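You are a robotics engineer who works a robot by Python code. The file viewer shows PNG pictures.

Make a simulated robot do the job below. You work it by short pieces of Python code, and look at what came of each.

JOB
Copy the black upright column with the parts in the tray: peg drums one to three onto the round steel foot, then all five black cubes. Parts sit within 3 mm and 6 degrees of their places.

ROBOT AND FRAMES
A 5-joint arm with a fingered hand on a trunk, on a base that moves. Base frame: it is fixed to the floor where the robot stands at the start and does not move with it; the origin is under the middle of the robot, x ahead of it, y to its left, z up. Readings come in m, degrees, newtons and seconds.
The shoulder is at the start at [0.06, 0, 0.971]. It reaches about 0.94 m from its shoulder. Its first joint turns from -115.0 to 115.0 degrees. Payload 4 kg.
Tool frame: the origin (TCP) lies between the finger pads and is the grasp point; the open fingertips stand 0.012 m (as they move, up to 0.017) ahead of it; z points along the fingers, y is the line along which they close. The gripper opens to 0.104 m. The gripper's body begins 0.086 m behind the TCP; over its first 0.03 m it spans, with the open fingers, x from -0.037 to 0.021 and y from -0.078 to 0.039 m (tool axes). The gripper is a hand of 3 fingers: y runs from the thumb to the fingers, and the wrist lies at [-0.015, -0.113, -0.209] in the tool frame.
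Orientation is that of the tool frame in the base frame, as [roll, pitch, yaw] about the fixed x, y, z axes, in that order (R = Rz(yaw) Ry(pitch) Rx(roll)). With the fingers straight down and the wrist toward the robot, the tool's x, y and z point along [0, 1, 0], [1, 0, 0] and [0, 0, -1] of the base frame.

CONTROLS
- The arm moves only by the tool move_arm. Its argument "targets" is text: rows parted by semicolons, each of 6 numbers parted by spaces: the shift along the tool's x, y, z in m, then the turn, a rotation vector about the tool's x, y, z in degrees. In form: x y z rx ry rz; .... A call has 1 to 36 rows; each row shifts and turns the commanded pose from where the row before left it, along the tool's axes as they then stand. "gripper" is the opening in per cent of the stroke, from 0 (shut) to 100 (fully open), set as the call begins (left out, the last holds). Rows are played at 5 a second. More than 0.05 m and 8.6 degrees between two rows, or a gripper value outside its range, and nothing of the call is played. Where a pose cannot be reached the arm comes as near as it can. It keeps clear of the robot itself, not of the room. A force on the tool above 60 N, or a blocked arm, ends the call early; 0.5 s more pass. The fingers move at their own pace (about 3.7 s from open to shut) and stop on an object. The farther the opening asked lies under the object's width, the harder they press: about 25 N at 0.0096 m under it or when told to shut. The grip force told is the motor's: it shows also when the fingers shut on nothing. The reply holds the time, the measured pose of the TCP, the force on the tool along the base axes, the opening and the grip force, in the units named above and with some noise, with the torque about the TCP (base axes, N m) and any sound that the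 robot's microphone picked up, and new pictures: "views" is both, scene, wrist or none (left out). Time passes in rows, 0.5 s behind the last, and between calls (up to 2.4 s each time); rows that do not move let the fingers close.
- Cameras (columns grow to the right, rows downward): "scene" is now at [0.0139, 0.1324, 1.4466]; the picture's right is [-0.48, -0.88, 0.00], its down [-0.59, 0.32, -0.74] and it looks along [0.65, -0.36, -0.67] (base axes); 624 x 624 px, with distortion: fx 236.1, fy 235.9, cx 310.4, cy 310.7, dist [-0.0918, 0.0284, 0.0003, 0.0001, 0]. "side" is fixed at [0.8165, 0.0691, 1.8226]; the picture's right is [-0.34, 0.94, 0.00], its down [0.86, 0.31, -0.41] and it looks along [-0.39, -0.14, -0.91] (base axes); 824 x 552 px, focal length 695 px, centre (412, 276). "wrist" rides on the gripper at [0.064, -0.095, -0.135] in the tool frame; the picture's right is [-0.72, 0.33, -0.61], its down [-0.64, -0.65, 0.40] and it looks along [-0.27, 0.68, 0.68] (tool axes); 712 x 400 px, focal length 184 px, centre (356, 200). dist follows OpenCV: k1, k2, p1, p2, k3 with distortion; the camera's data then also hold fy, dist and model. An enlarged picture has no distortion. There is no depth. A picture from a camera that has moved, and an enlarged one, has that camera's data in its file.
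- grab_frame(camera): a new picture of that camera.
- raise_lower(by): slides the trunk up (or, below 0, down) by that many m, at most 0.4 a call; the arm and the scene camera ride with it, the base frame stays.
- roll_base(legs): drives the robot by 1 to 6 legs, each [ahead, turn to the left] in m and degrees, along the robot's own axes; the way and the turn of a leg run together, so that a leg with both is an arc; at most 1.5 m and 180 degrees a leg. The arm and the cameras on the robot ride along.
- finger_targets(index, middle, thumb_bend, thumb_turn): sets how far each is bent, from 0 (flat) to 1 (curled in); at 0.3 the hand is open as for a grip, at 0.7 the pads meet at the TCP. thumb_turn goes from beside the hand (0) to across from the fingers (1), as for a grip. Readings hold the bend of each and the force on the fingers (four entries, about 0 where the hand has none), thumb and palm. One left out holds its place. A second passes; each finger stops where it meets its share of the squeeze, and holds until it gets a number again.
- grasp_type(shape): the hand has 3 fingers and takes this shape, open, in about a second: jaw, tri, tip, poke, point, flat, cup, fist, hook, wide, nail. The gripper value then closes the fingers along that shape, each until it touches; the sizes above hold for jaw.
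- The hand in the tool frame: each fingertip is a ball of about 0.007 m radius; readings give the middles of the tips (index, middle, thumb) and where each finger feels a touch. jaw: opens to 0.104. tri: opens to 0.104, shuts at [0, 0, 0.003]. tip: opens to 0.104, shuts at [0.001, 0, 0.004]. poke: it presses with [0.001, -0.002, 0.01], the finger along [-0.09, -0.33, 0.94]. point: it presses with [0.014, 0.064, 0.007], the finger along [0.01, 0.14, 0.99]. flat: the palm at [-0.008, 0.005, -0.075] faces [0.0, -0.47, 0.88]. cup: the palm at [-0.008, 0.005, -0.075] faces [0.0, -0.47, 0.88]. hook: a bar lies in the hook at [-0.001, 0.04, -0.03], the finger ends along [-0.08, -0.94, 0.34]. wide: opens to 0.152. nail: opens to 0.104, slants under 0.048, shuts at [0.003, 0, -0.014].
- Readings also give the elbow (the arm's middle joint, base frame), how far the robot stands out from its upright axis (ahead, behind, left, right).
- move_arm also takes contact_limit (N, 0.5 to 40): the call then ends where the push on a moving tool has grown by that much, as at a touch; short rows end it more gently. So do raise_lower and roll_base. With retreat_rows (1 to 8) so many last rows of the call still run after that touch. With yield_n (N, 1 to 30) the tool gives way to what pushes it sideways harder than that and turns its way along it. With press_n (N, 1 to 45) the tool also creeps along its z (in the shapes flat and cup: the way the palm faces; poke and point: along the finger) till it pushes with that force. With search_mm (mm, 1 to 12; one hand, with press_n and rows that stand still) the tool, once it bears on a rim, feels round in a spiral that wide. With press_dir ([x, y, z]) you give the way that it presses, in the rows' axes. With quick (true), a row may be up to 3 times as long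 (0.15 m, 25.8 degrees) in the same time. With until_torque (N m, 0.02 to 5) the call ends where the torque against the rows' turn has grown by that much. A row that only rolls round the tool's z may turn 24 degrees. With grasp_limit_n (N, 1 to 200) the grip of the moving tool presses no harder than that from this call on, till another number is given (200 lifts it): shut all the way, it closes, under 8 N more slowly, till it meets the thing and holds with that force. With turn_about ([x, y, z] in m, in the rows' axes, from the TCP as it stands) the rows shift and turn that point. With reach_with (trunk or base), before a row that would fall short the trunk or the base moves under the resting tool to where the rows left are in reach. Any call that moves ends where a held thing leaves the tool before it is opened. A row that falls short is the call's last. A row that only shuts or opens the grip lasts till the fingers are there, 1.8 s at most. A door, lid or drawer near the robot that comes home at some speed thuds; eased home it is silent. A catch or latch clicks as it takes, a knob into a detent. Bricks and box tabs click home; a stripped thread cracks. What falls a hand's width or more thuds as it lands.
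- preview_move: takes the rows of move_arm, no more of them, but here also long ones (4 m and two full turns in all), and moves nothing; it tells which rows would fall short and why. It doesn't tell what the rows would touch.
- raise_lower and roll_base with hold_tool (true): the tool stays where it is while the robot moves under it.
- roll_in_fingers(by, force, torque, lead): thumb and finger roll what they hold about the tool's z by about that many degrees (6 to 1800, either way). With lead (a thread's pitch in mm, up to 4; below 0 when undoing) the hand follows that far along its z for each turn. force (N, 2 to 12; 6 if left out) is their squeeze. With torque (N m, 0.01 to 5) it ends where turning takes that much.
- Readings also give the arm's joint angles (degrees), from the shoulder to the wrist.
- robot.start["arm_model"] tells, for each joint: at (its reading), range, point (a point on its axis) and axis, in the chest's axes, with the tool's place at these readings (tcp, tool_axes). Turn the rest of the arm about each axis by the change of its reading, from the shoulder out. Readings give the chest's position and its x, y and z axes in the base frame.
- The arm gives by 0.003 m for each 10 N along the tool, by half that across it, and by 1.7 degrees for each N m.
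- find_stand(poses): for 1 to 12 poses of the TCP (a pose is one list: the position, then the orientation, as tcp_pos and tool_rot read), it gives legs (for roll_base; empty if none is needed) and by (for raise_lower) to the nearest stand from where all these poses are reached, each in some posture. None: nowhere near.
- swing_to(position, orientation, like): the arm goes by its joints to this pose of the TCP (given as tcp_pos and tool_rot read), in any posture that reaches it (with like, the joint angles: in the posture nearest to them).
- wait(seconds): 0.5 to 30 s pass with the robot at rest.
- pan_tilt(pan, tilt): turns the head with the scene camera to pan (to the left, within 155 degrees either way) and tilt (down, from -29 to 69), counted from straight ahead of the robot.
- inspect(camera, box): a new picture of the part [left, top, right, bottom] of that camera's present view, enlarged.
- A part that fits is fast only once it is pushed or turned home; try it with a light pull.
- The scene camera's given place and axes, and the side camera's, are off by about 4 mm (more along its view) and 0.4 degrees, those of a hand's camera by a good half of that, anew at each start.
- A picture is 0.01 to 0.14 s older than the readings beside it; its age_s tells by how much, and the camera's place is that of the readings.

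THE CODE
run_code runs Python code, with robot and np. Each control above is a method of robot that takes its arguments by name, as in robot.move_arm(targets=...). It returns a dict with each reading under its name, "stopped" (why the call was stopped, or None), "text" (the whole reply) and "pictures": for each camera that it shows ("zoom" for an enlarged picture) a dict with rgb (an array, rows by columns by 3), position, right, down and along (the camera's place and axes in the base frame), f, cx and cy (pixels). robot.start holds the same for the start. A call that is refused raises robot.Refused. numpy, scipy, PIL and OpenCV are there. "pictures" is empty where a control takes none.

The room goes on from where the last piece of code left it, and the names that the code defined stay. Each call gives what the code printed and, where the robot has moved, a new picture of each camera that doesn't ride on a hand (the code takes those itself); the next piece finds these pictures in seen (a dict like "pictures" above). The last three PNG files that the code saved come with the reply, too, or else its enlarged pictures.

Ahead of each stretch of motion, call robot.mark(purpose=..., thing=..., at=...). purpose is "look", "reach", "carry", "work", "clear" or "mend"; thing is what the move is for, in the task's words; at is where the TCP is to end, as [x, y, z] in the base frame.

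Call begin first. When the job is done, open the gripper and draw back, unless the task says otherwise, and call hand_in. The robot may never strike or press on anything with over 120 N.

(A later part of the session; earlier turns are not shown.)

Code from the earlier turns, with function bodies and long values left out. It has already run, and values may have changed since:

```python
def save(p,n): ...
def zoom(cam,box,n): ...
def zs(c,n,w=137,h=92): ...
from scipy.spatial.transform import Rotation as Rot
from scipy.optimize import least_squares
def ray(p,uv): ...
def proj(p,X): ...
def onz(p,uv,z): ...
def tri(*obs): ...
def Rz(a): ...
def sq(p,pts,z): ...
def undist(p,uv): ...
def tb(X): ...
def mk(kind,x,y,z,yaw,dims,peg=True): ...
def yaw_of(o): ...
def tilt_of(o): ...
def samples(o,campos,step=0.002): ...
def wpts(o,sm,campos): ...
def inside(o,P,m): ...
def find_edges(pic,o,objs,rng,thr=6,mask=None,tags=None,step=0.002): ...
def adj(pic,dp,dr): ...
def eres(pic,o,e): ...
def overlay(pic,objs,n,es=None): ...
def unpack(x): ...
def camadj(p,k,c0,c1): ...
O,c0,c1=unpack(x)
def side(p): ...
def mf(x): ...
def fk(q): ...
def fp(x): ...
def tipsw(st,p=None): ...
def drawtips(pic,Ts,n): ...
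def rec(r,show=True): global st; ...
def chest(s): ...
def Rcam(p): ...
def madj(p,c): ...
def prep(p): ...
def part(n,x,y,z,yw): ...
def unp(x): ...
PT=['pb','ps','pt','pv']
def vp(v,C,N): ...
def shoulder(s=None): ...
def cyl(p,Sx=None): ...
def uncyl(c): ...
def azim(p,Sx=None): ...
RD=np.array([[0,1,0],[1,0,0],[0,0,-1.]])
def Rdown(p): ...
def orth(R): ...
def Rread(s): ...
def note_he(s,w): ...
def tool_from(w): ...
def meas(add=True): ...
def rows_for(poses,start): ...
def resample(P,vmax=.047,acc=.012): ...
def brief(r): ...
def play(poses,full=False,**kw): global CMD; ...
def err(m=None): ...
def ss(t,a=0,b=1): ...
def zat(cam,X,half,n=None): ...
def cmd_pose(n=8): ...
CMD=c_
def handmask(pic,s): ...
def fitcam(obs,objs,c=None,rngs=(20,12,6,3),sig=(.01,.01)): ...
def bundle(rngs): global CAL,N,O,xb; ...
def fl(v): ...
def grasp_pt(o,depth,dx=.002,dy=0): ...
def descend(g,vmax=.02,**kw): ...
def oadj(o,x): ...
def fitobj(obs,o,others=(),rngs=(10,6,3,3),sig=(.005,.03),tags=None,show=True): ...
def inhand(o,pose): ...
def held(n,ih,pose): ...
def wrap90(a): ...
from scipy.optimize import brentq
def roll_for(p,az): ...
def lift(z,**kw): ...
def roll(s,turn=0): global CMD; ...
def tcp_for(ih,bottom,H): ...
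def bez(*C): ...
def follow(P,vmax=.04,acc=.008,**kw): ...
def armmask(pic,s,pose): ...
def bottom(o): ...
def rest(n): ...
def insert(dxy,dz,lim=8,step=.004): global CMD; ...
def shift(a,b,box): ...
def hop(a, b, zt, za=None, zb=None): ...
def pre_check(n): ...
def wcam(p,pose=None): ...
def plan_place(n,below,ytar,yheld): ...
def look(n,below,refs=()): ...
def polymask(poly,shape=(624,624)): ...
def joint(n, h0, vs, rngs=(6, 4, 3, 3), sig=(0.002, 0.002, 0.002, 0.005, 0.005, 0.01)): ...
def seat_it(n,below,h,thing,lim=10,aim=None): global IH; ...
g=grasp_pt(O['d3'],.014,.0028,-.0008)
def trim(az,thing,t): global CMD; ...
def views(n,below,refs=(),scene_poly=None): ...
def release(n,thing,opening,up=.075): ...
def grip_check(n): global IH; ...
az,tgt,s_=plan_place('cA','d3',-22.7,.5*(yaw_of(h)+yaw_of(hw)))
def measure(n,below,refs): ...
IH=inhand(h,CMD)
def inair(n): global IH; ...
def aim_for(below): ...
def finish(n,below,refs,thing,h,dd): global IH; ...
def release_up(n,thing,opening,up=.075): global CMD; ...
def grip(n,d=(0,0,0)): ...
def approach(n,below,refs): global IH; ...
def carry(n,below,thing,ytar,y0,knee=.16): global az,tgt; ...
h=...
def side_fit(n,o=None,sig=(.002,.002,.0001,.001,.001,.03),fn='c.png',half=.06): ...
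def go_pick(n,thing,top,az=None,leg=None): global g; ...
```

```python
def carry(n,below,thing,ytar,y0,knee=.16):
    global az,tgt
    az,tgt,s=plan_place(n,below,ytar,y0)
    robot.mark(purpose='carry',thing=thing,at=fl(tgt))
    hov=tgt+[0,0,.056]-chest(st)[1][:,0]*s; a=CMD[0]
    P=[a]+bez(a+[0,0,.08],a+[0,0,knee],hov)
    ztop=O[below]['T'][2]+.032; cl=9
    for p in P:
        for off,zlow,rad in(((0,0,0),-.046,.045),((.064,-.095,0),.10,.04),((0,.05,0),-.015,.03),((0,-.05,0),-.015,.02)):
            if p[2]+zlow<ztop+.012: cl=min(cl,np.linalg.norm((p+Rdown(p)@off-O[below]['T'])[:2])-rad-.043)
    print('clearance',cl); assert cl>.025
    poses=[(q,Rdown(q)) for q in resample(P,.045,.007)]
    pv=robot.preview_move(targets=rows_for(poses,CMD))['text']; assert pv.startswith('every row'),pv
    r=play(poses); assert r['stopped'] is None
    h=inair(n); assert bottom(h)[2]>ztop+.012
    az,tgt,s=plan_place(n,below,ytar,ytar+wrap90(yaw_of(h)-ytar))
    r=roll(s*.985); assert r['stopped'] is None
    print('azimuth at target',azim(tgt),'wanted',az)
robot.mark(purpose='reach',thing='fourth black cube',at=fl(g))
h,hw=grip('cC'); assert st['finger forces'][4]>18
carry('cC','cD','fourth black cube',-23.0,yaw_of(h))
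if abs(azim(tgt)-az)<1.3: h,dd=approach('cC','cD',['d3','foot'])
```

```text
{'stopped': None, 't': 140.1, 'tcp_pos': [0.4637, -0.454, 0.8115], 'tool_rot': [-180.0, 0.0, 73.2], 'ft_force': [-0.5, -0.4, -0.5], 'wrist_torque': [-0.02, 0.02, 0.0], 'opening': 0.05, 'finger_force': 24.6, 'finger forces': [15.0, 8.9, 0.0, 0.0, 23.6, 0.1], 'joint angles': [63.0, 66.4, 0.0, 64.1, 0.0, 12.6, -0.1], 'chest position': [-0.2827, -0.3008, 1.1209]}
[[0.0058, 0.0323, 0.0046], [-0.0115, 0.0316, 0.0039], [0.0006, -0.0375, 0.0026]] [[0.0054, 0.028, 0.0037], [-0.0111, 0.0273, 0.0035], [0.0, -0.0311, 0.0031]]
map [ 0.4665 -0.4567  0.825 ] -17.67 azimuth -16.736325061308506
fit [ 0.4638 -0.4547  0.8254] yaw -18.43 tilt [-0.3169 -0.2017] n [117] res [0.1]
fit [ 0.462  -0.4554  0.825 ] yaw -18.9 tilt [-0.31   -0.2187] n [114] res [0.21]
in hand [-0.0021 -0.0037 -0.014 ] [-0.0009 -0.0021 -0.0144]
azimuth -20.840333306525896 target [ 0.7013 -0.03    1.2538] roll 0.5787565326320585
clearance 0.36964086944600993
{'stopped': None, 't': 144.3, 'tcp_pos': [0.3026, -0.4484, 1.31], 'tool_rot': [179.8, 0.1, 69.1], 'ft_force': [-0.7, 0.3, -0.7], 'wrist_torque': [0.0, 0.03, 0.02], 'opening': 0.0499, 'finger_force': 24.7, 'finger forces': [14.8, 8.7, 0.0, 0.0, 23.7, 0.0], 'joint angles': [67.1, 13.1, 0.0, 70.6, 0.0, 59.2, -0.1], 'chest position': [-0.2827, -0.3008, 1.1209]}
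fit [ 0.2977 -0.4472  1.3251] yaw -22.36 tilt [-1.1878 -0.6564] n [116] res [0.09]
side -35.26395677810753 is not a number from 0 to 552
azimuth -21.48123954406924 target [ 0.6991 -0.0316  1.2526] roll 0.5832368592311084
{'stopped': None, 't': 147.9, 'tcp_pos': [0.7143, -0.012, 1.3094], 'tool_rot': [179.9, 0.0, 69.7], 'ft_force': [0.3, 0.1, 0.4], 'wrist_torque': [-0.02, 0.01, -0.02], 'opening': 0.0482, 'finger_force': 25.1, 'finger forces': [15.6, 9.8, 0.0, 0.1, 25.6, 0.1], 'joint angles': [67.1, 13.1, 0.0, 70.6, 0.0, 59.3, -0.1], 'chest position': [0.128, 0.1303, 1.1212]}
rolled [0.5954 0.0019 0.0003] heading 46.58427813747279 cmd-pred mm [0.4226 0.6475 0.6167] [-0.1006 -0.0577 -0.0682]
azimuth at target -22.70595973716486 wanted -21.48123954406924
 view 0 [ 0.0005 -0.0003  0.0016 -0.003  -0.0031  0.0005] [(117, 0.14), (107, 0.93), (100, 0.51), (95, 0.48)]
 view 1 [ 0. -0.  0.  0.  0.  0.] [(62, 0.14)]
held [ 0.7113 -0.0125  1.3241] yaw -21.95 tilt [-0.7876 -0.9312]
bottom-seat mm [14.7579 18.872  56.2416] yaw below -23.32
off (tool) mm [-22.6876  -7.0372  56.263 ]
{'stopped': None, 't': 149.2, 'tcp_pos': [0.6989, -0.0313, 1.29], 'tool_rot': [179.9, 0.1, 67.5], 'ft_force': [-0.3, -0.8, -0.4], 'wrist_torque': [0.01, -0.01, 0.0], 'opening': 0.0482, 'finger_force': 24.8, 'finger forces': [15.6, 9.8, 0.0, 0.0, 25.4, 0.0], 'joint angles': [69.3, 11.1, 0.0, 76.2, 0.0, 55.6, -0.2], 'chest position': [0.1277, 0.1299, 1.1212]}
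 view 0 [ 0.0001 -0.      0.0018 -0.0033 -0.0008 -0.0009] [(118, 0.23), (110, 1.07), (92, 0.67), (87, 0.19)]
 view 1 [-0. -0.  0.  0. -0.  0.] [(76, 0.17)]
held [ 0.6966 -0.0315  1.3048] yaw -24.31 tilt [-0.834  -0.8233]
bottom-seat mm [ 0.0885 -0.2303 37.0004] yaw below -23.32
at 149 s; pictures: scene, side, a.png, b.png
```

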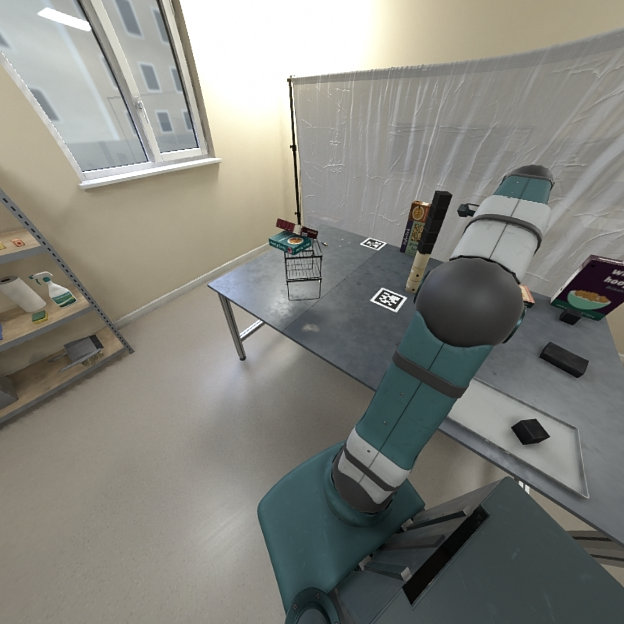

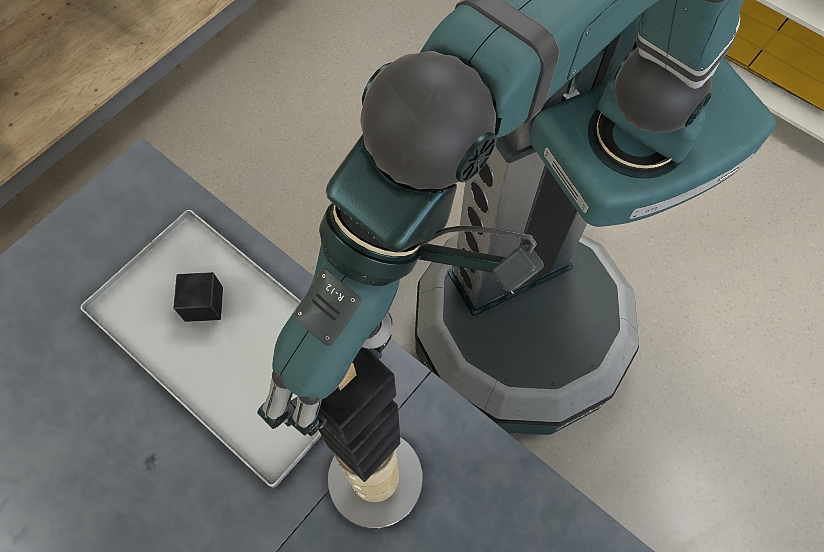

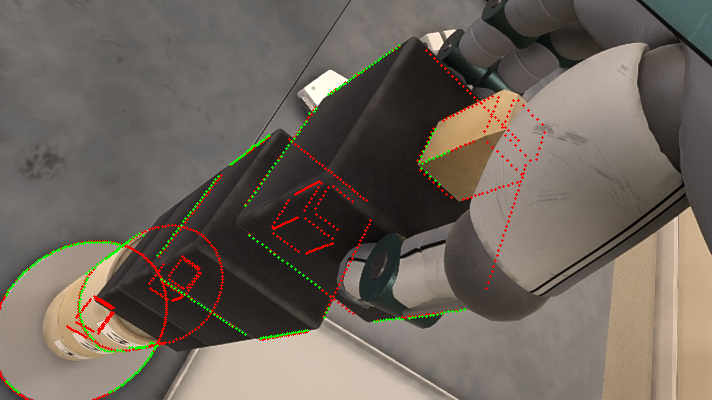

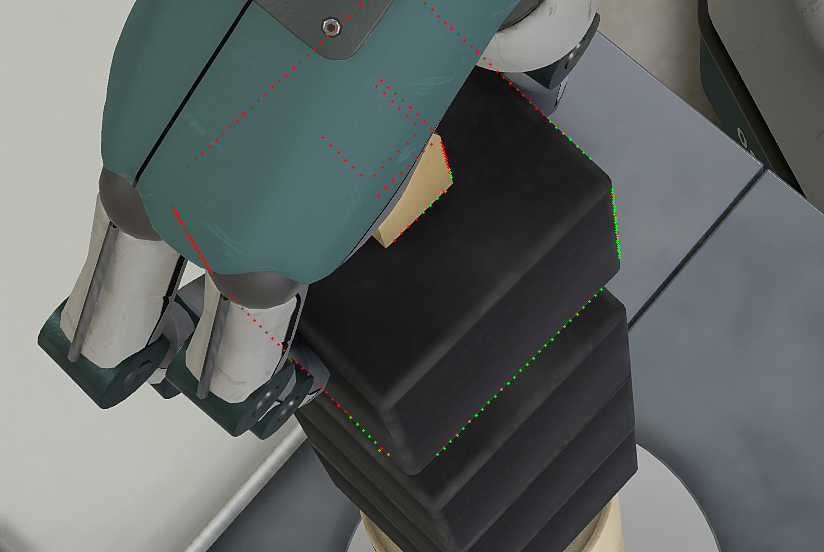

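```python
ROFF=np.eye(3)
def Rdown(p): return Rz(azim(p))@RD@ROFF
def square_up(n,h,ytar):
    global ROFF,IH
    IH=inhand(h,CMD); B=Rz(azim(CMD[0]))@RD
    def M(x): return Rot.from_rotvec([np.radians(x[0]),0,0]).as_matrix()@Rot.from_rotvec(np.radians(x[1])*np.array([0,.602,.7986])).as_matrix()
    def f(x): q=dict(R=B@M(x)@IH[1]); return np.r_[tilt_of(q),.5*wrap90(yaw_of(q)-ytar),.15*x]
    r=least_squares(f,[0.,0.]); ROFF=M(r.x); print('pitch, roll',r.x,'left',r.fun[:3])
square_up('cC',h,-23.0)
t=tcp_for(IH,np.r_[aim_for('cD'),O['cD']['T'][2]],.06); p=t+[0,0,.036]
robot.mark(purpose='carry',thing='fourth black cube',at=fl(t))
r=play([(p,Rdown(p))]*2)
h,dd=measure('cC','cD',['d3','foot'])
```

```text
pitch, roll [ 0.4289 -1.6658] left [-0.0431 -0.0782  0.0384]
{'stopped': None, 't': 149.9, 'tcp_pos': [0.7005, -0.029, 1.2905], 'tool_rot': [-179.6, 1.0, 68.9], 'ft_force': [-0.3, 0.0, -0.4], 'wrist_torque': [-0.02, 0.0, 0.01], 'opening': 0.0482, 'finger_force': 24.7, 'finger forces': [15.6, 9.8, 0.1, 0.1, 25.4, 0.1], 'joint angles': [69.1, 11.6, 0.0, 75.3, 0.0, 56.4, -1.8], 'chest position': [0.1276, 0.13, 1.1212]}
 view 0 [ 0.0004  0.      0.0014 -0.0022 -0.0003 -0.0005] [(116, 0.22), (111, 0.99), (87, 0.65), (88, 0.27)]
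 view 1 [-0. -0.  0.  0. -0.  0.] [(68, 0.15)]
held [ 0.6976 -0.0305  1.3047] yaw -22.76 tilt [-0.0315 -0.1812]
bottom-seat mm [ 0.2009  0.0744 36.8315] yaw below -23.32
at 150 s; pictures: scene, side, a.png, b.png
```

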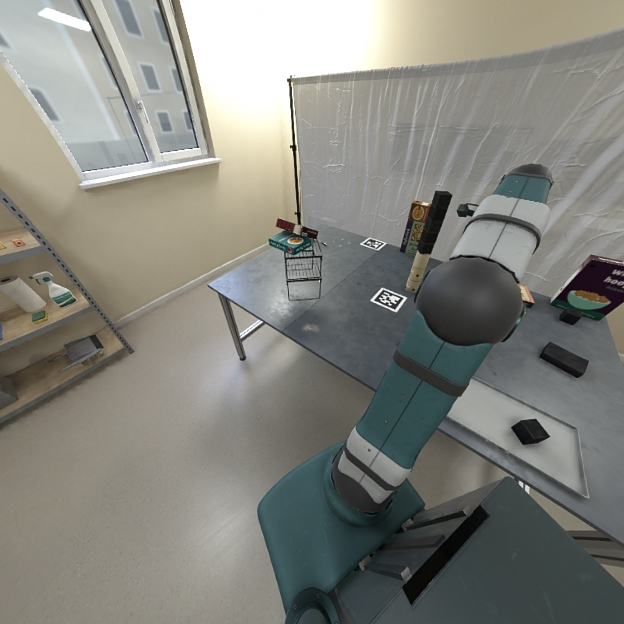

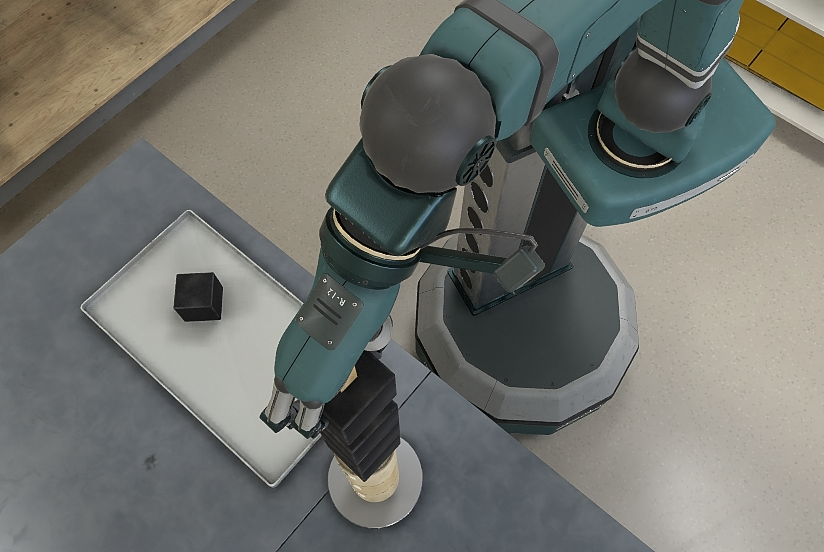

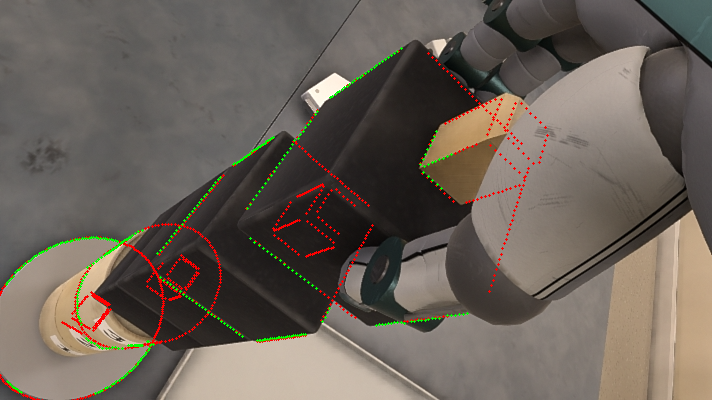

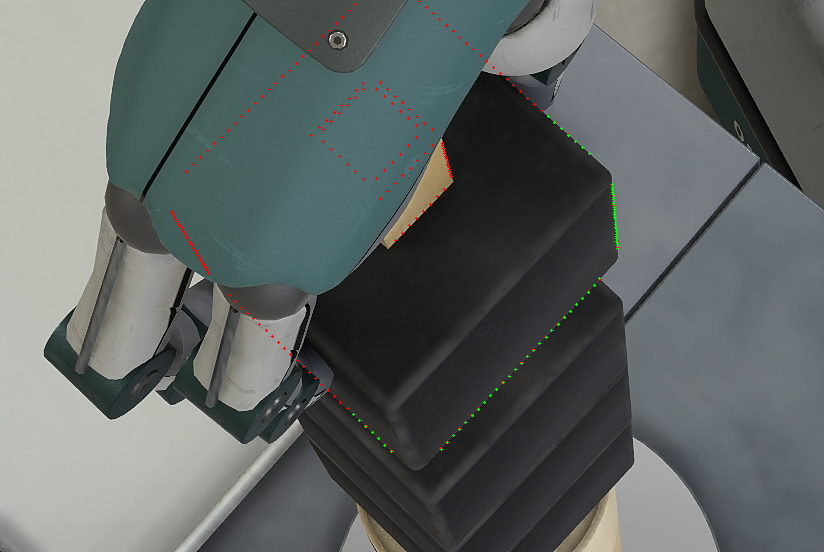

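```python
r=seat_it('cC','cD',h,'fourth black cube',lim=6,aim=O['cD']['T'][:2]+[.0007,0])
zat('wrist',CMD[0]-[0,0,.035],.07,'c.png'); zat('side',CMD[0]-[0,0,.05],.06,'b.png');
```

```text
shift mm [  0.4991  -0.0742 -36.8315]
t: 152.8
tcp_pos: [0.7007, -0.0304, 1.256]
tool_rot: [-179.6, 1.0, 68.9]
ft_force: [-1.0, 0.3, 1.9]
wrist_torque: [0.01, 0.02, -0.01]
opening: 0.048
finger_force: 24.8
shape: jaw
bend: [0.51, 0.51, 0.53, 1.0]
finger forces: [15.7, 9.7, 0.0, 0.0, 25.5, 0.0]
fingertips: [[0.0067, 0.0332, 0.0039], [-0.0115, 0.0316, 0.0039], [0.0008, -0.0355, 0.0036]]
touch: [[0.0071, 0.0284, 0.0036], [-0.0107, 0.0269, 0.004], [-0.0003, -0.0324, 0.0029]]
joint angles: [69.1, 11.0, 0.0, 82.0, 0.0, 50.4, -1.8]
elbow: [0.2609, 0.1341, 1.4452]
joints allow a turn about the tool's z of: [0.0, 0.0]
trunk travel left (down, up): [-0.634, 0.356]
robot x, y, heading: [0.1242, 0.1331, 46.9]
stands out: [0.315, 0.286, 0.326, 0.595]
chest position: [0.1275, 0.1301, 1.1211]
chest axes: [[0.6874, 0.7263, 0.0001], [-0.7263, 0.6874, -0.0001], [-0.0001, 0.0, 1.0]]
head pan, tilt: [-28.9, 42.3]
stopped in row 11: the force on the tool changed by as much as was asked; the commanded pose now lies on the row's line, as far along as the tool got
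cmd now [ 0.6997 -0.0299  1.2556] went down 0.03579159427785483 of 0.04183153587832133
left to go mm 1.0399416004664985
at 153 s; pictures: scene, side, c.png, b.png
```

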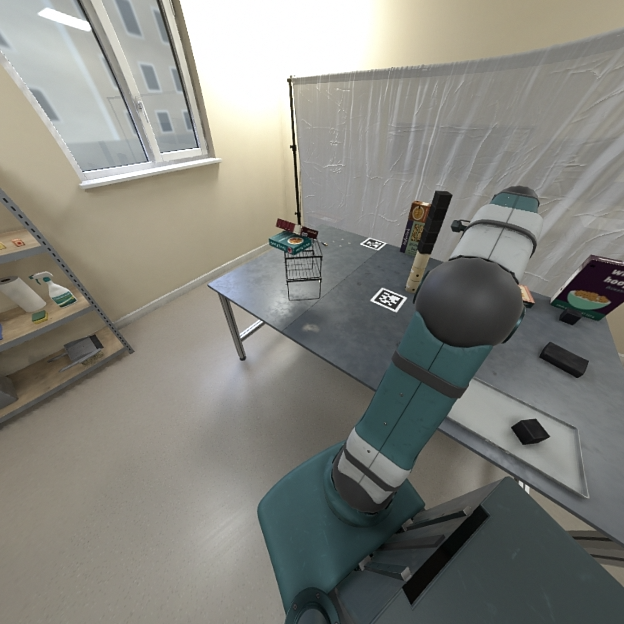

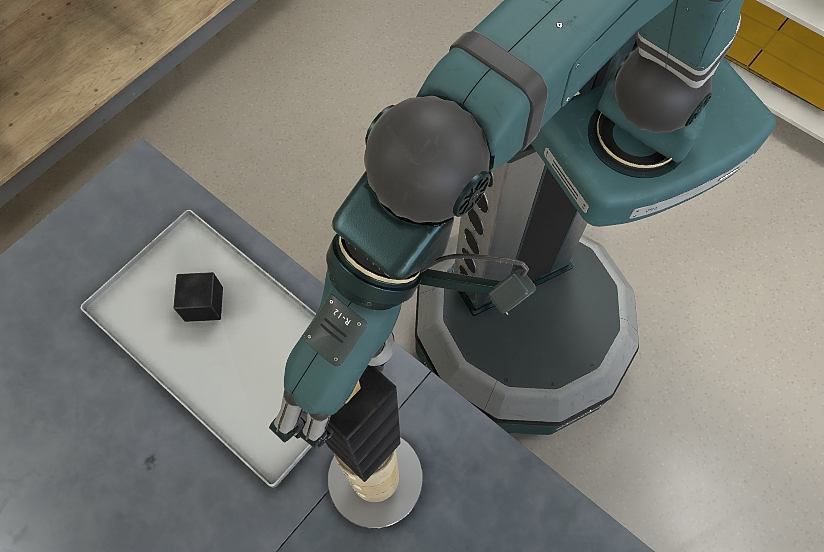

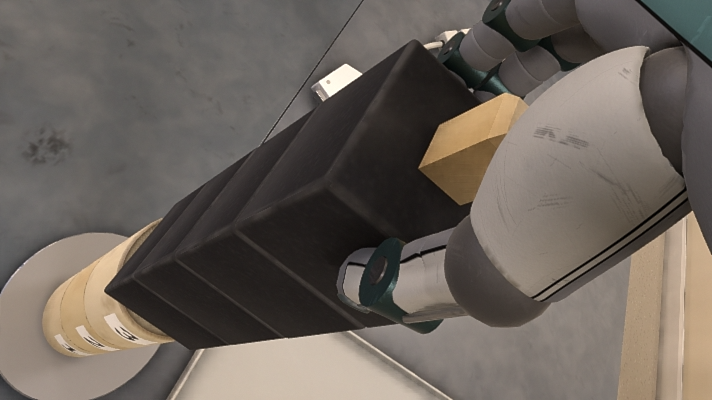

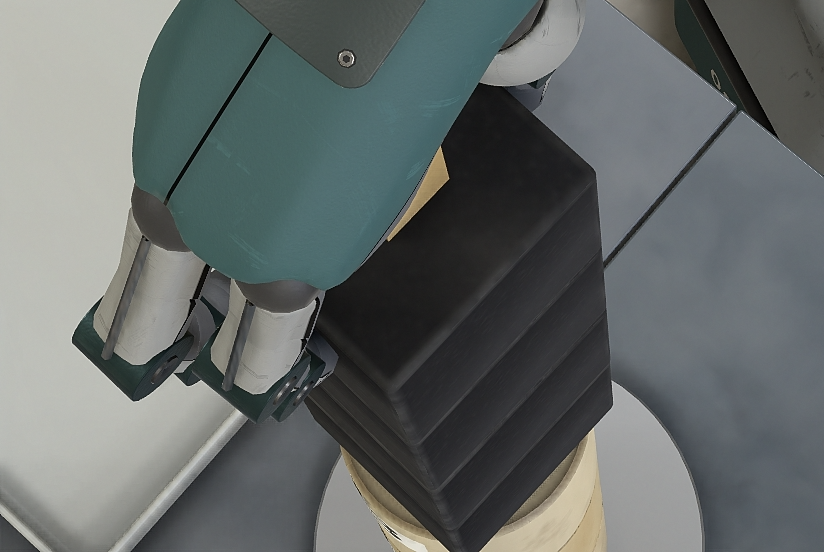

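```python
O['cC']=part('cC',*O['cD']['T'][:2],O['foot']['T'][2]+.495,-22.8)
release_up('cC','fourth black cube',84,up=.08)
ROFF=np.eye(3)
azp=yaw_of(O['cT'])-90-.5; g=O['cT']['T']-[0,0,.014]+Rz(azp)@RD@[.002,-.001,0]
def S_after(s,turn):
    p,R=chest(st); a=np.radians(turn); loc=np.array([s*np.sin(a)/a,s*(1-np.cos(a))/a,0]); return p+R@(loc+Rz(turn)@[.06,0,0])
s_=brentq(lambda s:azim(g,S_after(s,-8))-azp,0,.4); print(s_,S_after(s_,-8))
robot.mark(purpose='reach',thing='fifth black cube',at=fl(g))
r=roll(s_,-8); assert r['stopped'] is None
print('azimuth',azim(g),'wanted',azp,'r',cyl(g)[1])
def clearance(P,ztop,heldcube):
    cl=9
    for p in P:
        for off,zlow,rad in ([((0,0,0),-.046,.045)] if heldcube else [])+[((.064,-.095,0),.10,.04),((0,.055,0),-.015,.03),((0,-.055,0),-.015,.02),((0,0,0),.05,.04)]:
            if p[2]+zlow<ztop+.012: cl=min(cl,np.linalg.norm((p+Rdown(p)@off-O['foot']['T'])[:2])-rad-.043)
    return cl
g=grasp_pt(O['cT'],.014,.002,-.001); a=CMD[0]
m_=np.r_[a[:2]+(g[:2]-a[:2])*.25,a[2]]
P=list(np.linspace(a,m_,20))+bez(m_,np.r_[a[:2]+(g[:2]-a[:2])*.75,a[2]],g+[0,0,.3],g+[0,0,.06])+[g]
print('clearance',clearance(P,O['cC']['T'][2]+.032,False))
poses=[(q,Rdown(q)) for q in resample(P,.042,.007)]; print(np.array([p[0] for p in poses]))
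print(robot.preview_move(targets=rows_for(poses,CMD))['text'])
```

```text
{'stopped': None, 't': 154.0, 'tcp_pos': [0.7009, -0.0304, 1.2556], 'tool_rot': [-179.6, 1.0, 68.9], 'ft_force': [-0.1, 0.3, -0.2], 'wrist_torque': [0.01, -0.01, -0.01], 'opening': 0.0872, 'finger_force': 0.1, 'finger forces': [0.1, 0.1, 0.0, 0.1, 0.1, 0.1], 'joint angles': [69.1, 11.0, 0.0, 82.0, 0.0, 50.4, -1.8], 'chest position': [0.1277, 0.13, 1.1212]}
{'stopped': None, 't': 155.6, 'tcp_pos': [0.7023, -0.0302, 1.3354], 'tool_rot': [-179.5, 1.1, 68.9], 'ft_force': [0.8, -0.4, -0.1], 'wrist_torque': [-0.02, 0.02, 0.01], 'opening': 0.0874, 'finger_force': 0.1, 'finger forces': [0.0, 0.0, 0.0, 0.1, 0.0, 0.1], 'joint angles': [69.1, 11.1, 0.0, 81.9, 0.0, 50.4, -1.8], 'chest position': [0.128, 0.1301, 1.2006]}
[ 0.7004 -0.0303  1.3356]
0.11275694772640818 [0.2579 0.2437 1.2006]
{'stopped': None, 't': 157.3, 'tcp_pos': [0.7547, -0.0305, 1.3353], 'tool_rot': [-179.6, 1.0, 61.2], 'ft_force': [0.4, 0.0, -0.6], 'wrist_torque': [0.0, 0.01, -0.01], 'opening': 0.0874, 'finger_force': 0.1, 'finger forces': [0.0, 0.0, 0.0, 0.0, 0.1, 0.0], 'joint angles': [69.0, 11.1, 0.0, 81.9, 0.0, 50.5, -1.7], 'chest position': [0.2092, 0.2063, 1.2013]}
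rolled [ 0.1112 -0.0066  0.0007] heading 38.821768999196536 cmd-pred mm [ 1.0861  0.0479 -0.732 ] [-0.0284 -0.0751 -0.0889]
azimuth -67.46685581714148 wanted -67.60830300573843 r 0.695244682351004
clearance 0.06825638092475661
[[ 0.7536 -0.0334  1.3357]
 [ 0.7479 -0.0428  1.3357]
 [ 0.7386 -0.0581  1.3357]
 [ 0.7258 -0.0793  1.3357]
 [ 0.7093 -0.1064  1.3357]
 [ 0.6894 -0.1394  1.3349]
 [ 0.6683 -0.1742  1.3286]
 [ 0.6479 -0.2078  1.316 ]
 [ 0.6289 -0.2392  1.297 ]
 [ 0.6117 -0.2676  1.2726]
 [ 0.5965 -0.2928  1.2436]
 [ 0.5833 -0.3145  1.2111]
 [ 0.5721 -0.3331  1.1759]
 [ 0.5627 -0.3486  1.1389]
 [ 0.5549 -0.3615  1.1004]
 [ 0.5486 -0.3719  1.0609]
 [ 0.5437 -0.3799  1.0207]
 [ 0.5401 -0.3859  0.98  ]
 [ 0.5377 -0.3899  0.939 ]
 [ 0.5364 -0.3919  0.9005]
 [ 0.5362 -0.3924  0.8688]
 [ 0.5362 -0.3924  0.8441]
 [ 0.5362 -0.3924  0.8262]
 [ 0.5362 -0.3924  0.8151]
 [ 0.5362 -0.3924  0.811 ]]
every row is in reach
fingertips at the last pose, as now bent (base frame): [[0.561, -0.437, 0.807], [0.546, -0.443, 0.807], [0.516, -0.344, 0.808]]
at 157 s; pictures: scene, side
```

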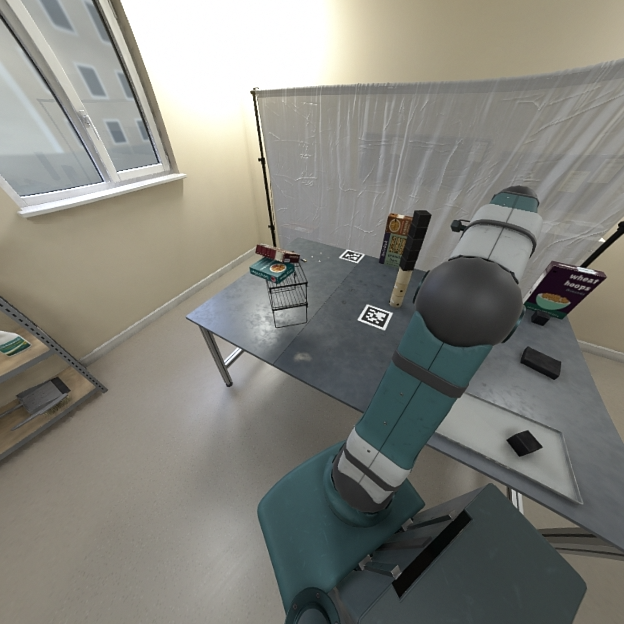

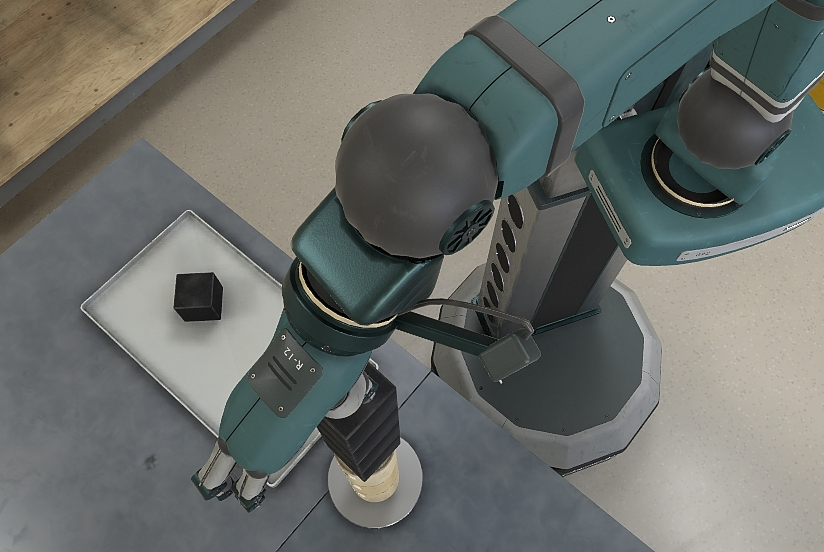

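```python
robot.mark(purpose='reach',thing='fifth black cube',at=fl(g))
r=play(poses); print(st['fingertips'])
O['cC']=side_fit('cC'); print('top - foot mm',(O['cC']['T']-O['foot']['T'])*1000)
pre_check('cT')
```

```text
{'stopped': None, 't': 162.5, 'tcp_pos': [0.5367, -0.3935, 0.8105], 'tool_rot': [179.9, 0.2, 22.7], 'ft_force': [0.6, 1.0, -0.2], 'wrist_torque': [0.01, 0.02, 0.02], 'opening': 0.0874, 'finger_force': 0.0, 'finger forces': [0.1, 0.0, 0.0, 0.0, 0.0, 0.1], 'joint angles': [106.4, 71.2, 0.0, 70.5, 0.0, 1.2, -0.3], 'chest position': [0.2097, 0.2064, 1.2013]}
[[0.0066, 0.0507, 0.0034], [-0.0109, 0.0515, 0.0046], [-0.0001, -0.0522, 0.0036]]
fit [ 0.6974 -0.0305  1.2679] yaw -22.97 tilt [-0.0022 -0.0075] n [166] res [0.24]
top - foot mm [ -1.4379  -0.4618 495.0501]
fit [ 0.5344 -0.3928  0.8254] yaw 22.84 tilt [-0.0036 -0.0004] n [72] res [0.04]
seen-map (tool axes) mm [ 0.2203 -1.25   -0.3778] in tool [ -1.7826  -0.2558 -14.3778]
at 163 s; pictures: scene, side, c.png, a.png, b.png
```

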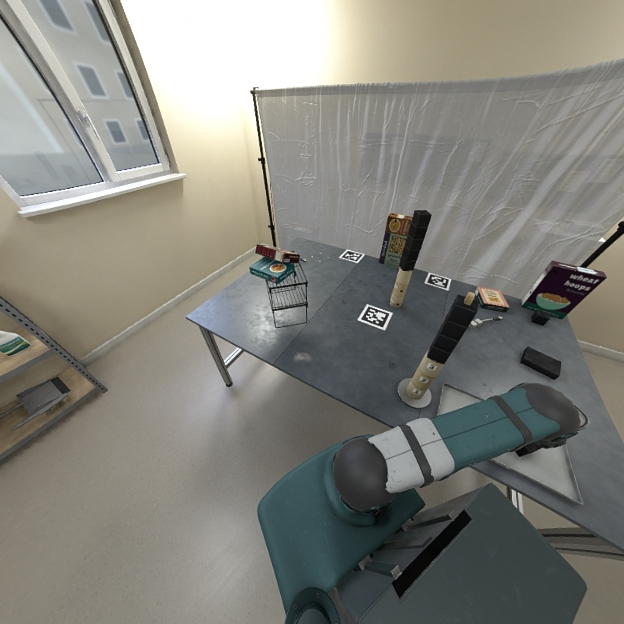

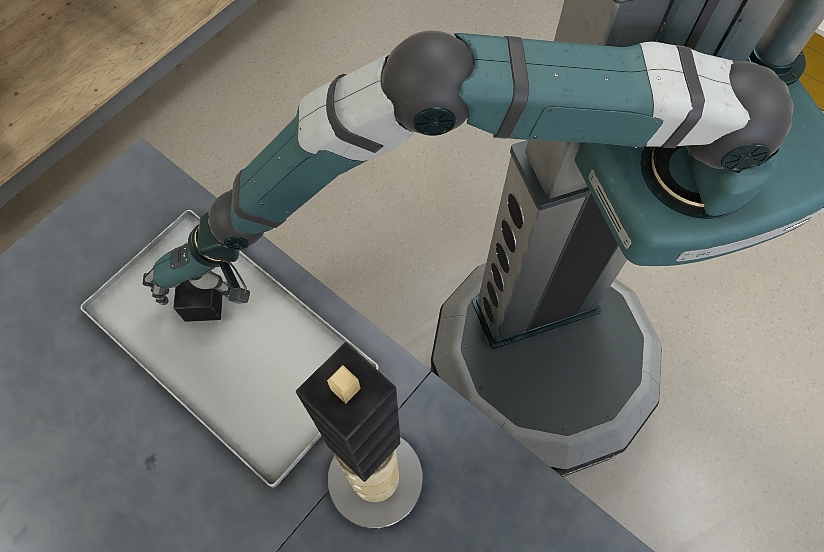

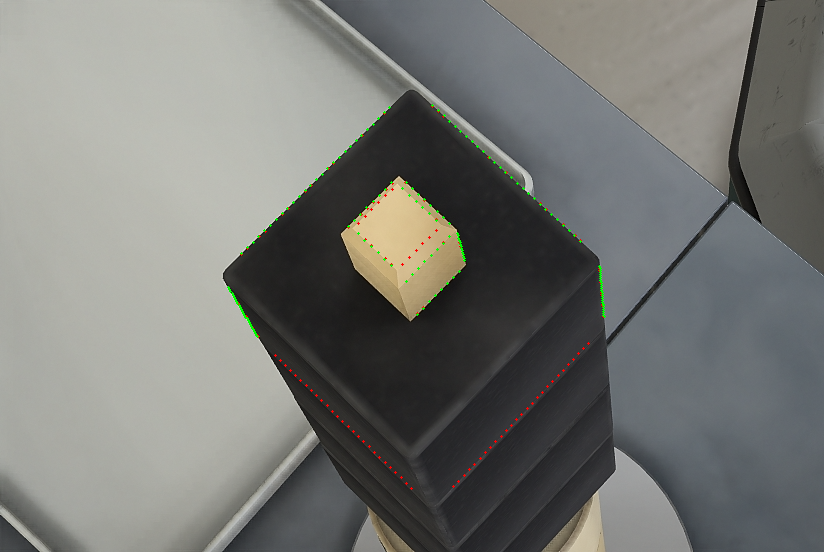

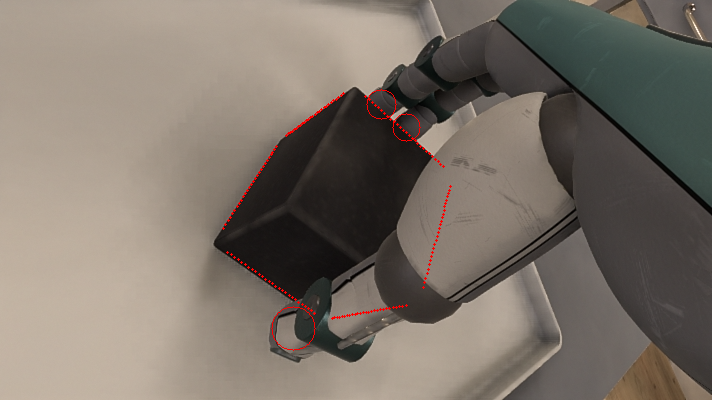

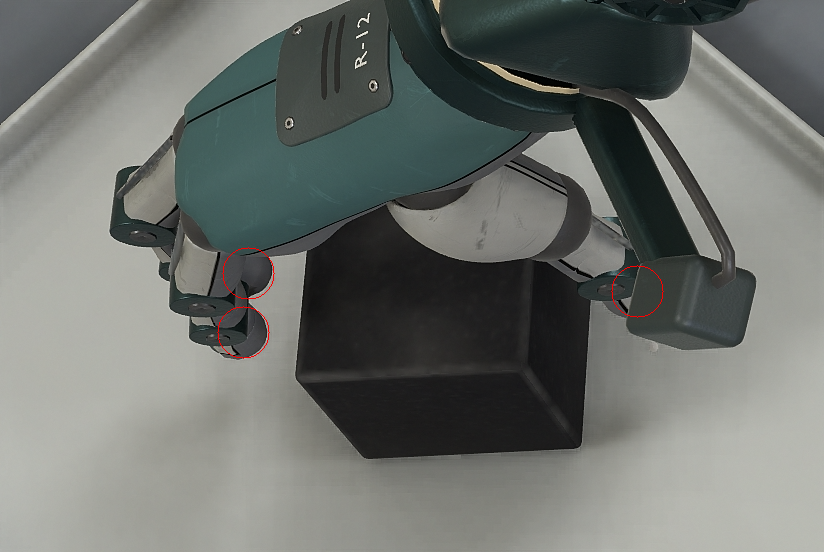

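```python
SC1=zat('scene',O['d3']['T']+[0,0,.03],.24)
robot.mark(purpose='reach',thing='fifth black cube',at=fl(g))
O['cT']=part('cT',*O['cT']['T'],yaw_of(O['cT'])-90)
h,hw=grip('cT'); assert st['finger forces'][4]>18
az,tgt,s_=plan_place('cT','cC',-22.9,yaw_of(h))
robot.mark(purpose='carry',thing='fifth black cube',at=fl(tgt))
a=CMD[0]; b=a+[.04,.07,.26]
r=follow([a]+bez(a+[0,0,.04],a+[0,0,.12],b),.045,.007); assert r['stopped'] is None
h=inair('cT')
az,tgt,s_=plan_place('cT','cC',-22.9,yaw_of(h))
r=roll(s_); assert r['stopped'] is None
print('azimuth at target',azim(tgt),'wanted',az); assert abs(azim(tgt)-az)<1.3
hov=tcp_for(IH,O['cC']['T'],.06)+[0,0,.047]; a=CMD[0]; zt=hov[2]+.015
m_=np.r_[hov[:2]+(a[:2]-hov[:2])*.22,zt]
P=bez(a,np.r_[a[:2]*.85+hov[:2]*.15,a[2]+.17],np.r_[(a[:2]*.55+hov[:2]*.45),zt],m_)+bez(m_,np.r_[hov[:2],zt],hov)
cl=clearance(P,O['cC']['T'][2]+.032,True); print('clearance',cl); assert cl>.025
poses=[(q,Rdown(q)) for q in resample(P,.042,.006)]
pv=robot.preview_move(targets=rows_for(poses,CMD))['text']; assert pv.startswith('every row'),pv
r=play(poses)
h,dd=measure('cT','cC',['d3','foot'])
```

```text
{'stopped': None, 't': 164.8, 'tcp_pos': [0.5365, -0.3933, 0.8107], 'tool_rot': [179.9, 0.2, 22.7], 'ft_force': [0.4, 0.3, -0.7], 'wrist_torque': [0.0, 0.03, -0.03], 'opening': 0.0501, 'finger_force': 25.0, 'finger forces': [15.5, 9.1, 0.0, 0.1, 24.6, 0.0], 'joint angles': [106.4, 71.2, 0.0, 70.6, 0.0, 1.2, -0.3], 'chest position': [0.2097, 0.2065, 1.2013]}
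[[0.0061, 0.034, 0.004], [-0.0113, 0.0337, 0.0041], [0.0006, -0.0343, 0.0028]] [[0.0058, 0.0301, 0.0037], [-0.0113, 0.0304, 0.0046], [-0.0004, -0.0281, 0.0026]]
map [ 0.5347 -0.394   0.825 ] -67.11 azimuth -67.5117450822494
fit [ 0.5344 -0.393   0.8268] yaw -67.94 tilt [-0.3143  0.1073] n [95] res [0.06]
fit [ 0.5347 -0.3948  0.825 ] yaw -68.05 tilt [-0.1016 -0.0106] n [60] res [0.09]
in hand [-0.0023  0.0017 -0.014 ] [-0.0019 -0.     -0.0158]
azimuth -22.358191591619004 target [ 0.6966 -0.0278  1.3139] roll -0.11305060548238187
{'stopped': None, 't': 167.8, 'tcp_pos': [0.5757, -0.323, 1.0702], 'tool_rot': [-180.0, -0.2, 27.9], 'ft_force': [-0.5, -0.9, -0.1], 'wrist_torque': [-0.01, 0.01, -0.04], 'opening': 0.0496, 'finger_force': 25.6, 'finger forces': [15.3, 9.1, 0.0, 0.1, 24.5, 0.0], 'joint angles': [100.8, 35.5, 0.0, 90.0, 0.0, 17.6, 0.2], 'chest position': [0.2096, 0.2067, 1.2013]}
fit [ 0.5743 -0.3233  1.0866] yaw -62.23 tilt [-0.6477  0.0091] n [96] res [0.03]
fit [ 0.5743 -0.3247  1.0864] yaw -62.68 tilt [-0.7637 -0.0871] n [74] res [0.16]
azimuth -22.10082385811527 target [ 0.6967 -0.0281  1.3125] roll -0.11635436647979859
{'stopped': None, 't': 169.0, 'tcp_pos': [0.4886, -0.3932, 1.0695], 'tool_rot': [-179.9, 0.0, 28.2], 'ft_force': [-0.1, -0.1, -0.4], 'wrist_torque': [-0.03, 0.04, 0.0], 'opening': 0.0496, 'finger_force': 24.8, 'finger forces': [15.3, 9.1, 0.0, 0.0, 24.5, 0.0], 'joint angles': [100.8, 35.5, 0.0, 89.9, 0.0, 17.6, 0.2], 'chest position': [0.1198, 0.1337, 1.2003]}
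rolled [-0.1157 -0.0006 -0.001 ] heading 39.13137885483867 cmd-pred mm [-1.9186 -1.6139  0.3675] [0.0947 0.1919 0.2343]
azimuth at target -22.143071569901245 wanted -22.10082385811527
clearance 0.0899996283656923
{'stopped': None, 't': 173.6, 'tcp_pos': [0.697, -0.0263, 1.3597], 'tool_rot': [-179.8, -0.1, 67.9], 'ft_force': [0.1, -0.1, -0.2], 'wrist_torque': [0.03, -0.02, 0.02], 'opening': 0.0493, 'finger_force': 24.7, 'finger forces': [15.4, 9.0, 0.1, 0.0, 24.4, 0.1], 'joint angles': [61.1, 10.7, 0.0, 78.5, 0.0, 54.0, 0.1], 'chest position': [0.1201, 0.1322, 1.1998]}
 view 0 [ 0.0003  0.0006 -0.0006 -0.0031 -0.0031  0.0005] [(97, 0.12), (111, 0.62), (87, 1.16), (71, 0.32)]
 view 1 [-0. -0.  0.  0. -0.  0.] [(68, 0.19)]
held [ 0.6946 -0.0297  1.3737] yaw -22.91 tilt [-0.4488 -0.7148]
bottom-seat mm [-2.2575  1.5361 45.8349] yaw below -22.97
at 174 s; pictures: scene, side, a.png, b.png
```

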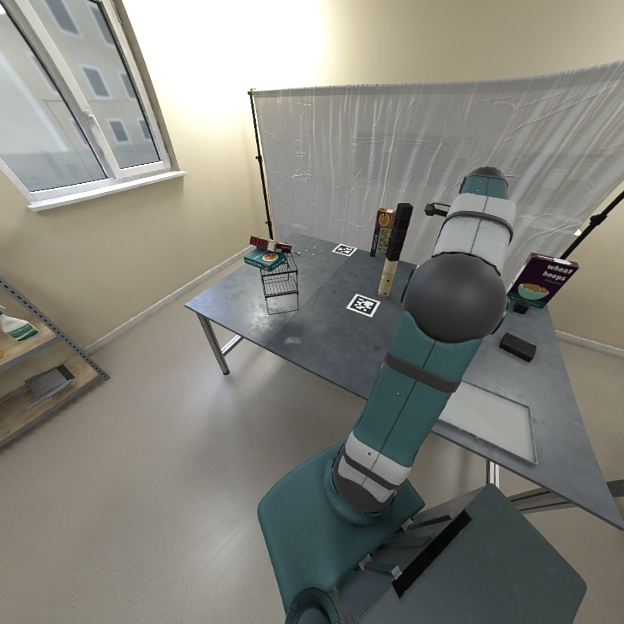

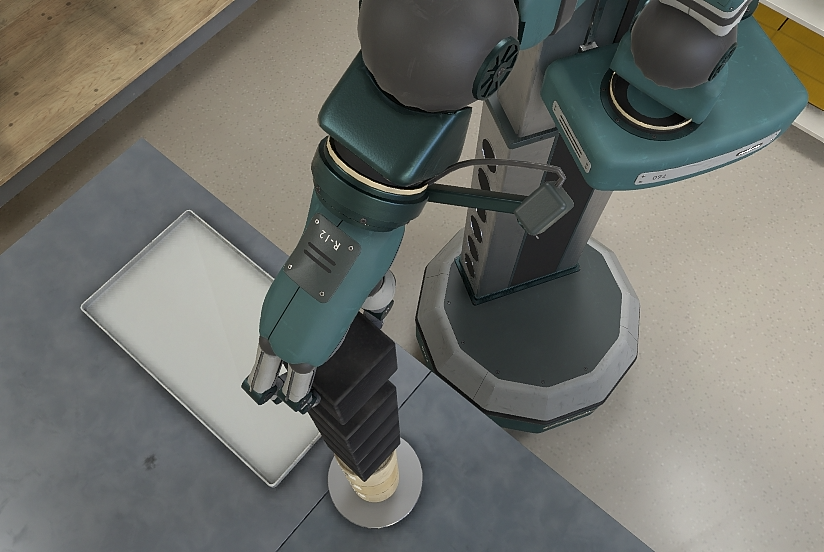

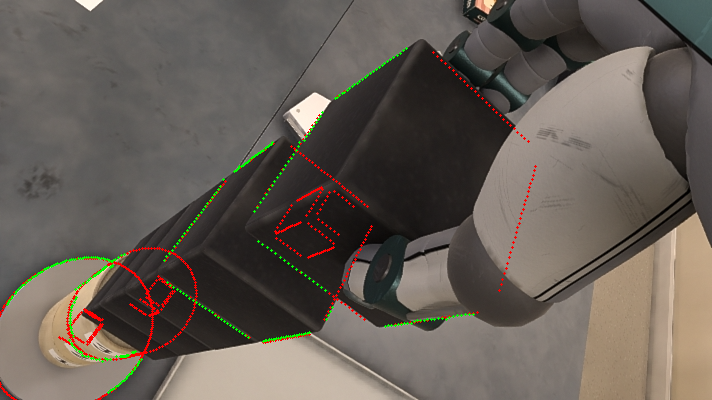

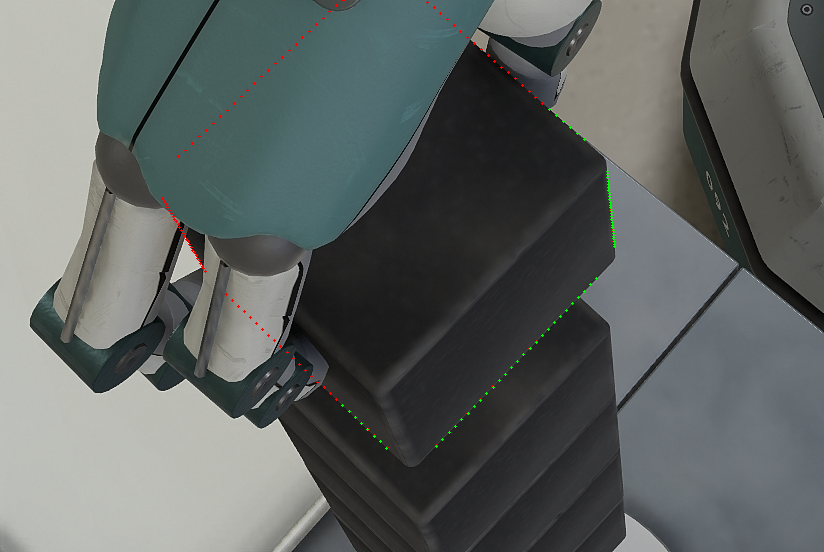

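```python
square_up('cT',h,-22.6)
aim=O['cC']['T'][:2]+[.0005,0]
t=tcp_for(IH,np.r_[aim,O['cC']['T'][2]],.06)
robot.mark(purpose='carry',thing='fifth black cube',at=fl(t))
r=descend(t+[0,0,.037],.006)
h,dd=measure('cT','cC',['d3','foot'])
assert np.hypot(*dd[:2])<.002
hh=oadj(h,np.r_[-.35*(bottom(h)[:2]-aim),0,0,0,0])
r=seat_it('cT','cC',hh,'fifth black cube',lim=6,aim=aim)
zat('wrist',CMD[0]-[0,0,.035],.07,'c.png'); zat('side',CMD[0]-[0,0,.05],.06,'b.png');
```

```text
pitch, roll [ 0.1358 -0.9846] left [-0.093  -0.2218  0.3053]
{'stopped': None, 't': 174.4, 'tcp_pos': [0.6986, -0.0288, 1.3514], 'tool_rot': [180.0, 0.6, 68.8], 'ft_force': [-0.1, -0.1, -0.1], 'wrist_torque': [-0.04, -0.03, 0.01], 'opening': 0.0493, 'finger_force': 24.8, 'finger forces': [15.4, 9.1, 0.0, 0.1, 24.4, 0.1], 'joint angles': [61.1, 11.1, 0.0, 79.4, 0.0, 52.5, -1.0], 'chest position': [0.1201, 0.1322, 1.1998]}
 view 0 [ 0.0007  0.0009 -0.0002  0.0004  0.0006  0.0016] [(97, 0.17), (112, 0.65), (86, 1.22), (65, 0.17)]
 view 1 [-0. -0.  0.  0. -0.  0.] [(67, 0.13)]
held [ 0.6983 -0.0316  1.3653] yaw -22.12 tilt [-0.3389 -0.0895]
bottom-seat mm [ 1.3373 -1.0211 37.4206] yaw below -22.97
shift mm [ -0.5457   0.6647 -37.4206]
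t: 177.2
tcp_pos: [0.699, -0.0273, 1.3166]
tool_rot: [180.0, 0.5, 68.8]
ft_force: [-0.6, 0.3, 1.8]
wrist_torque: [0.0, 0.04, -0.04]
opening: 0.0493
finger_force: 25.0
shape: jaw
bend: [0.49, 0.49, 0.54, 1.0]
finger forces: [15.8, 9.6, 0.0, 0.0, 25.5, 0.1]
fingertips: [[0.0061, 0.034, 0.004], [-0.0113, 0.0337, 0.0041], [0.0006, -0.0343, 0.0028]]
touch: [[0.0056, 0.0297, 0.0045], [-0.0106, 0.0298, 0.0039], [0.0002, -0.0296, 0.0031]]
joint angles: [60.9, 10.8, 0.0, 85.5, 0.0, 46.7, -0.8]
elbow: [0.2561, 0.1348, 1.5271]
joints allow a turn about the tool's z of: [0.0, 0.0]
trunk travel left (down, up): [-0.714, 0.276]
robot x, y, heading: [0.1234, 0.1303, 39.0]
stands out: [0.392, 0.286, 0.326, 0.559]
chest position: [0.1176, 0.1329, 1.2008]
chest axes: [[0.776, 0.6307, 0.0003], [-0.6307, 0.776, -0.0003], [-0.0004, 0.0001, 1.0]]
head pan, tilt: [-28.9, 42.3]
stopped in row 11: the force on the tool changed by as much as was asked; the commanded pose now lies on the row's line, as far along as the tool got
cmd now [ 0.6992 -0.0282  1.3152] went down 0.03546105155046719 of 0.042420631259836854
left to go mm 1.9595797093696632
at 177 s; pictures: scene, side, a.png, c.png, b.png
```

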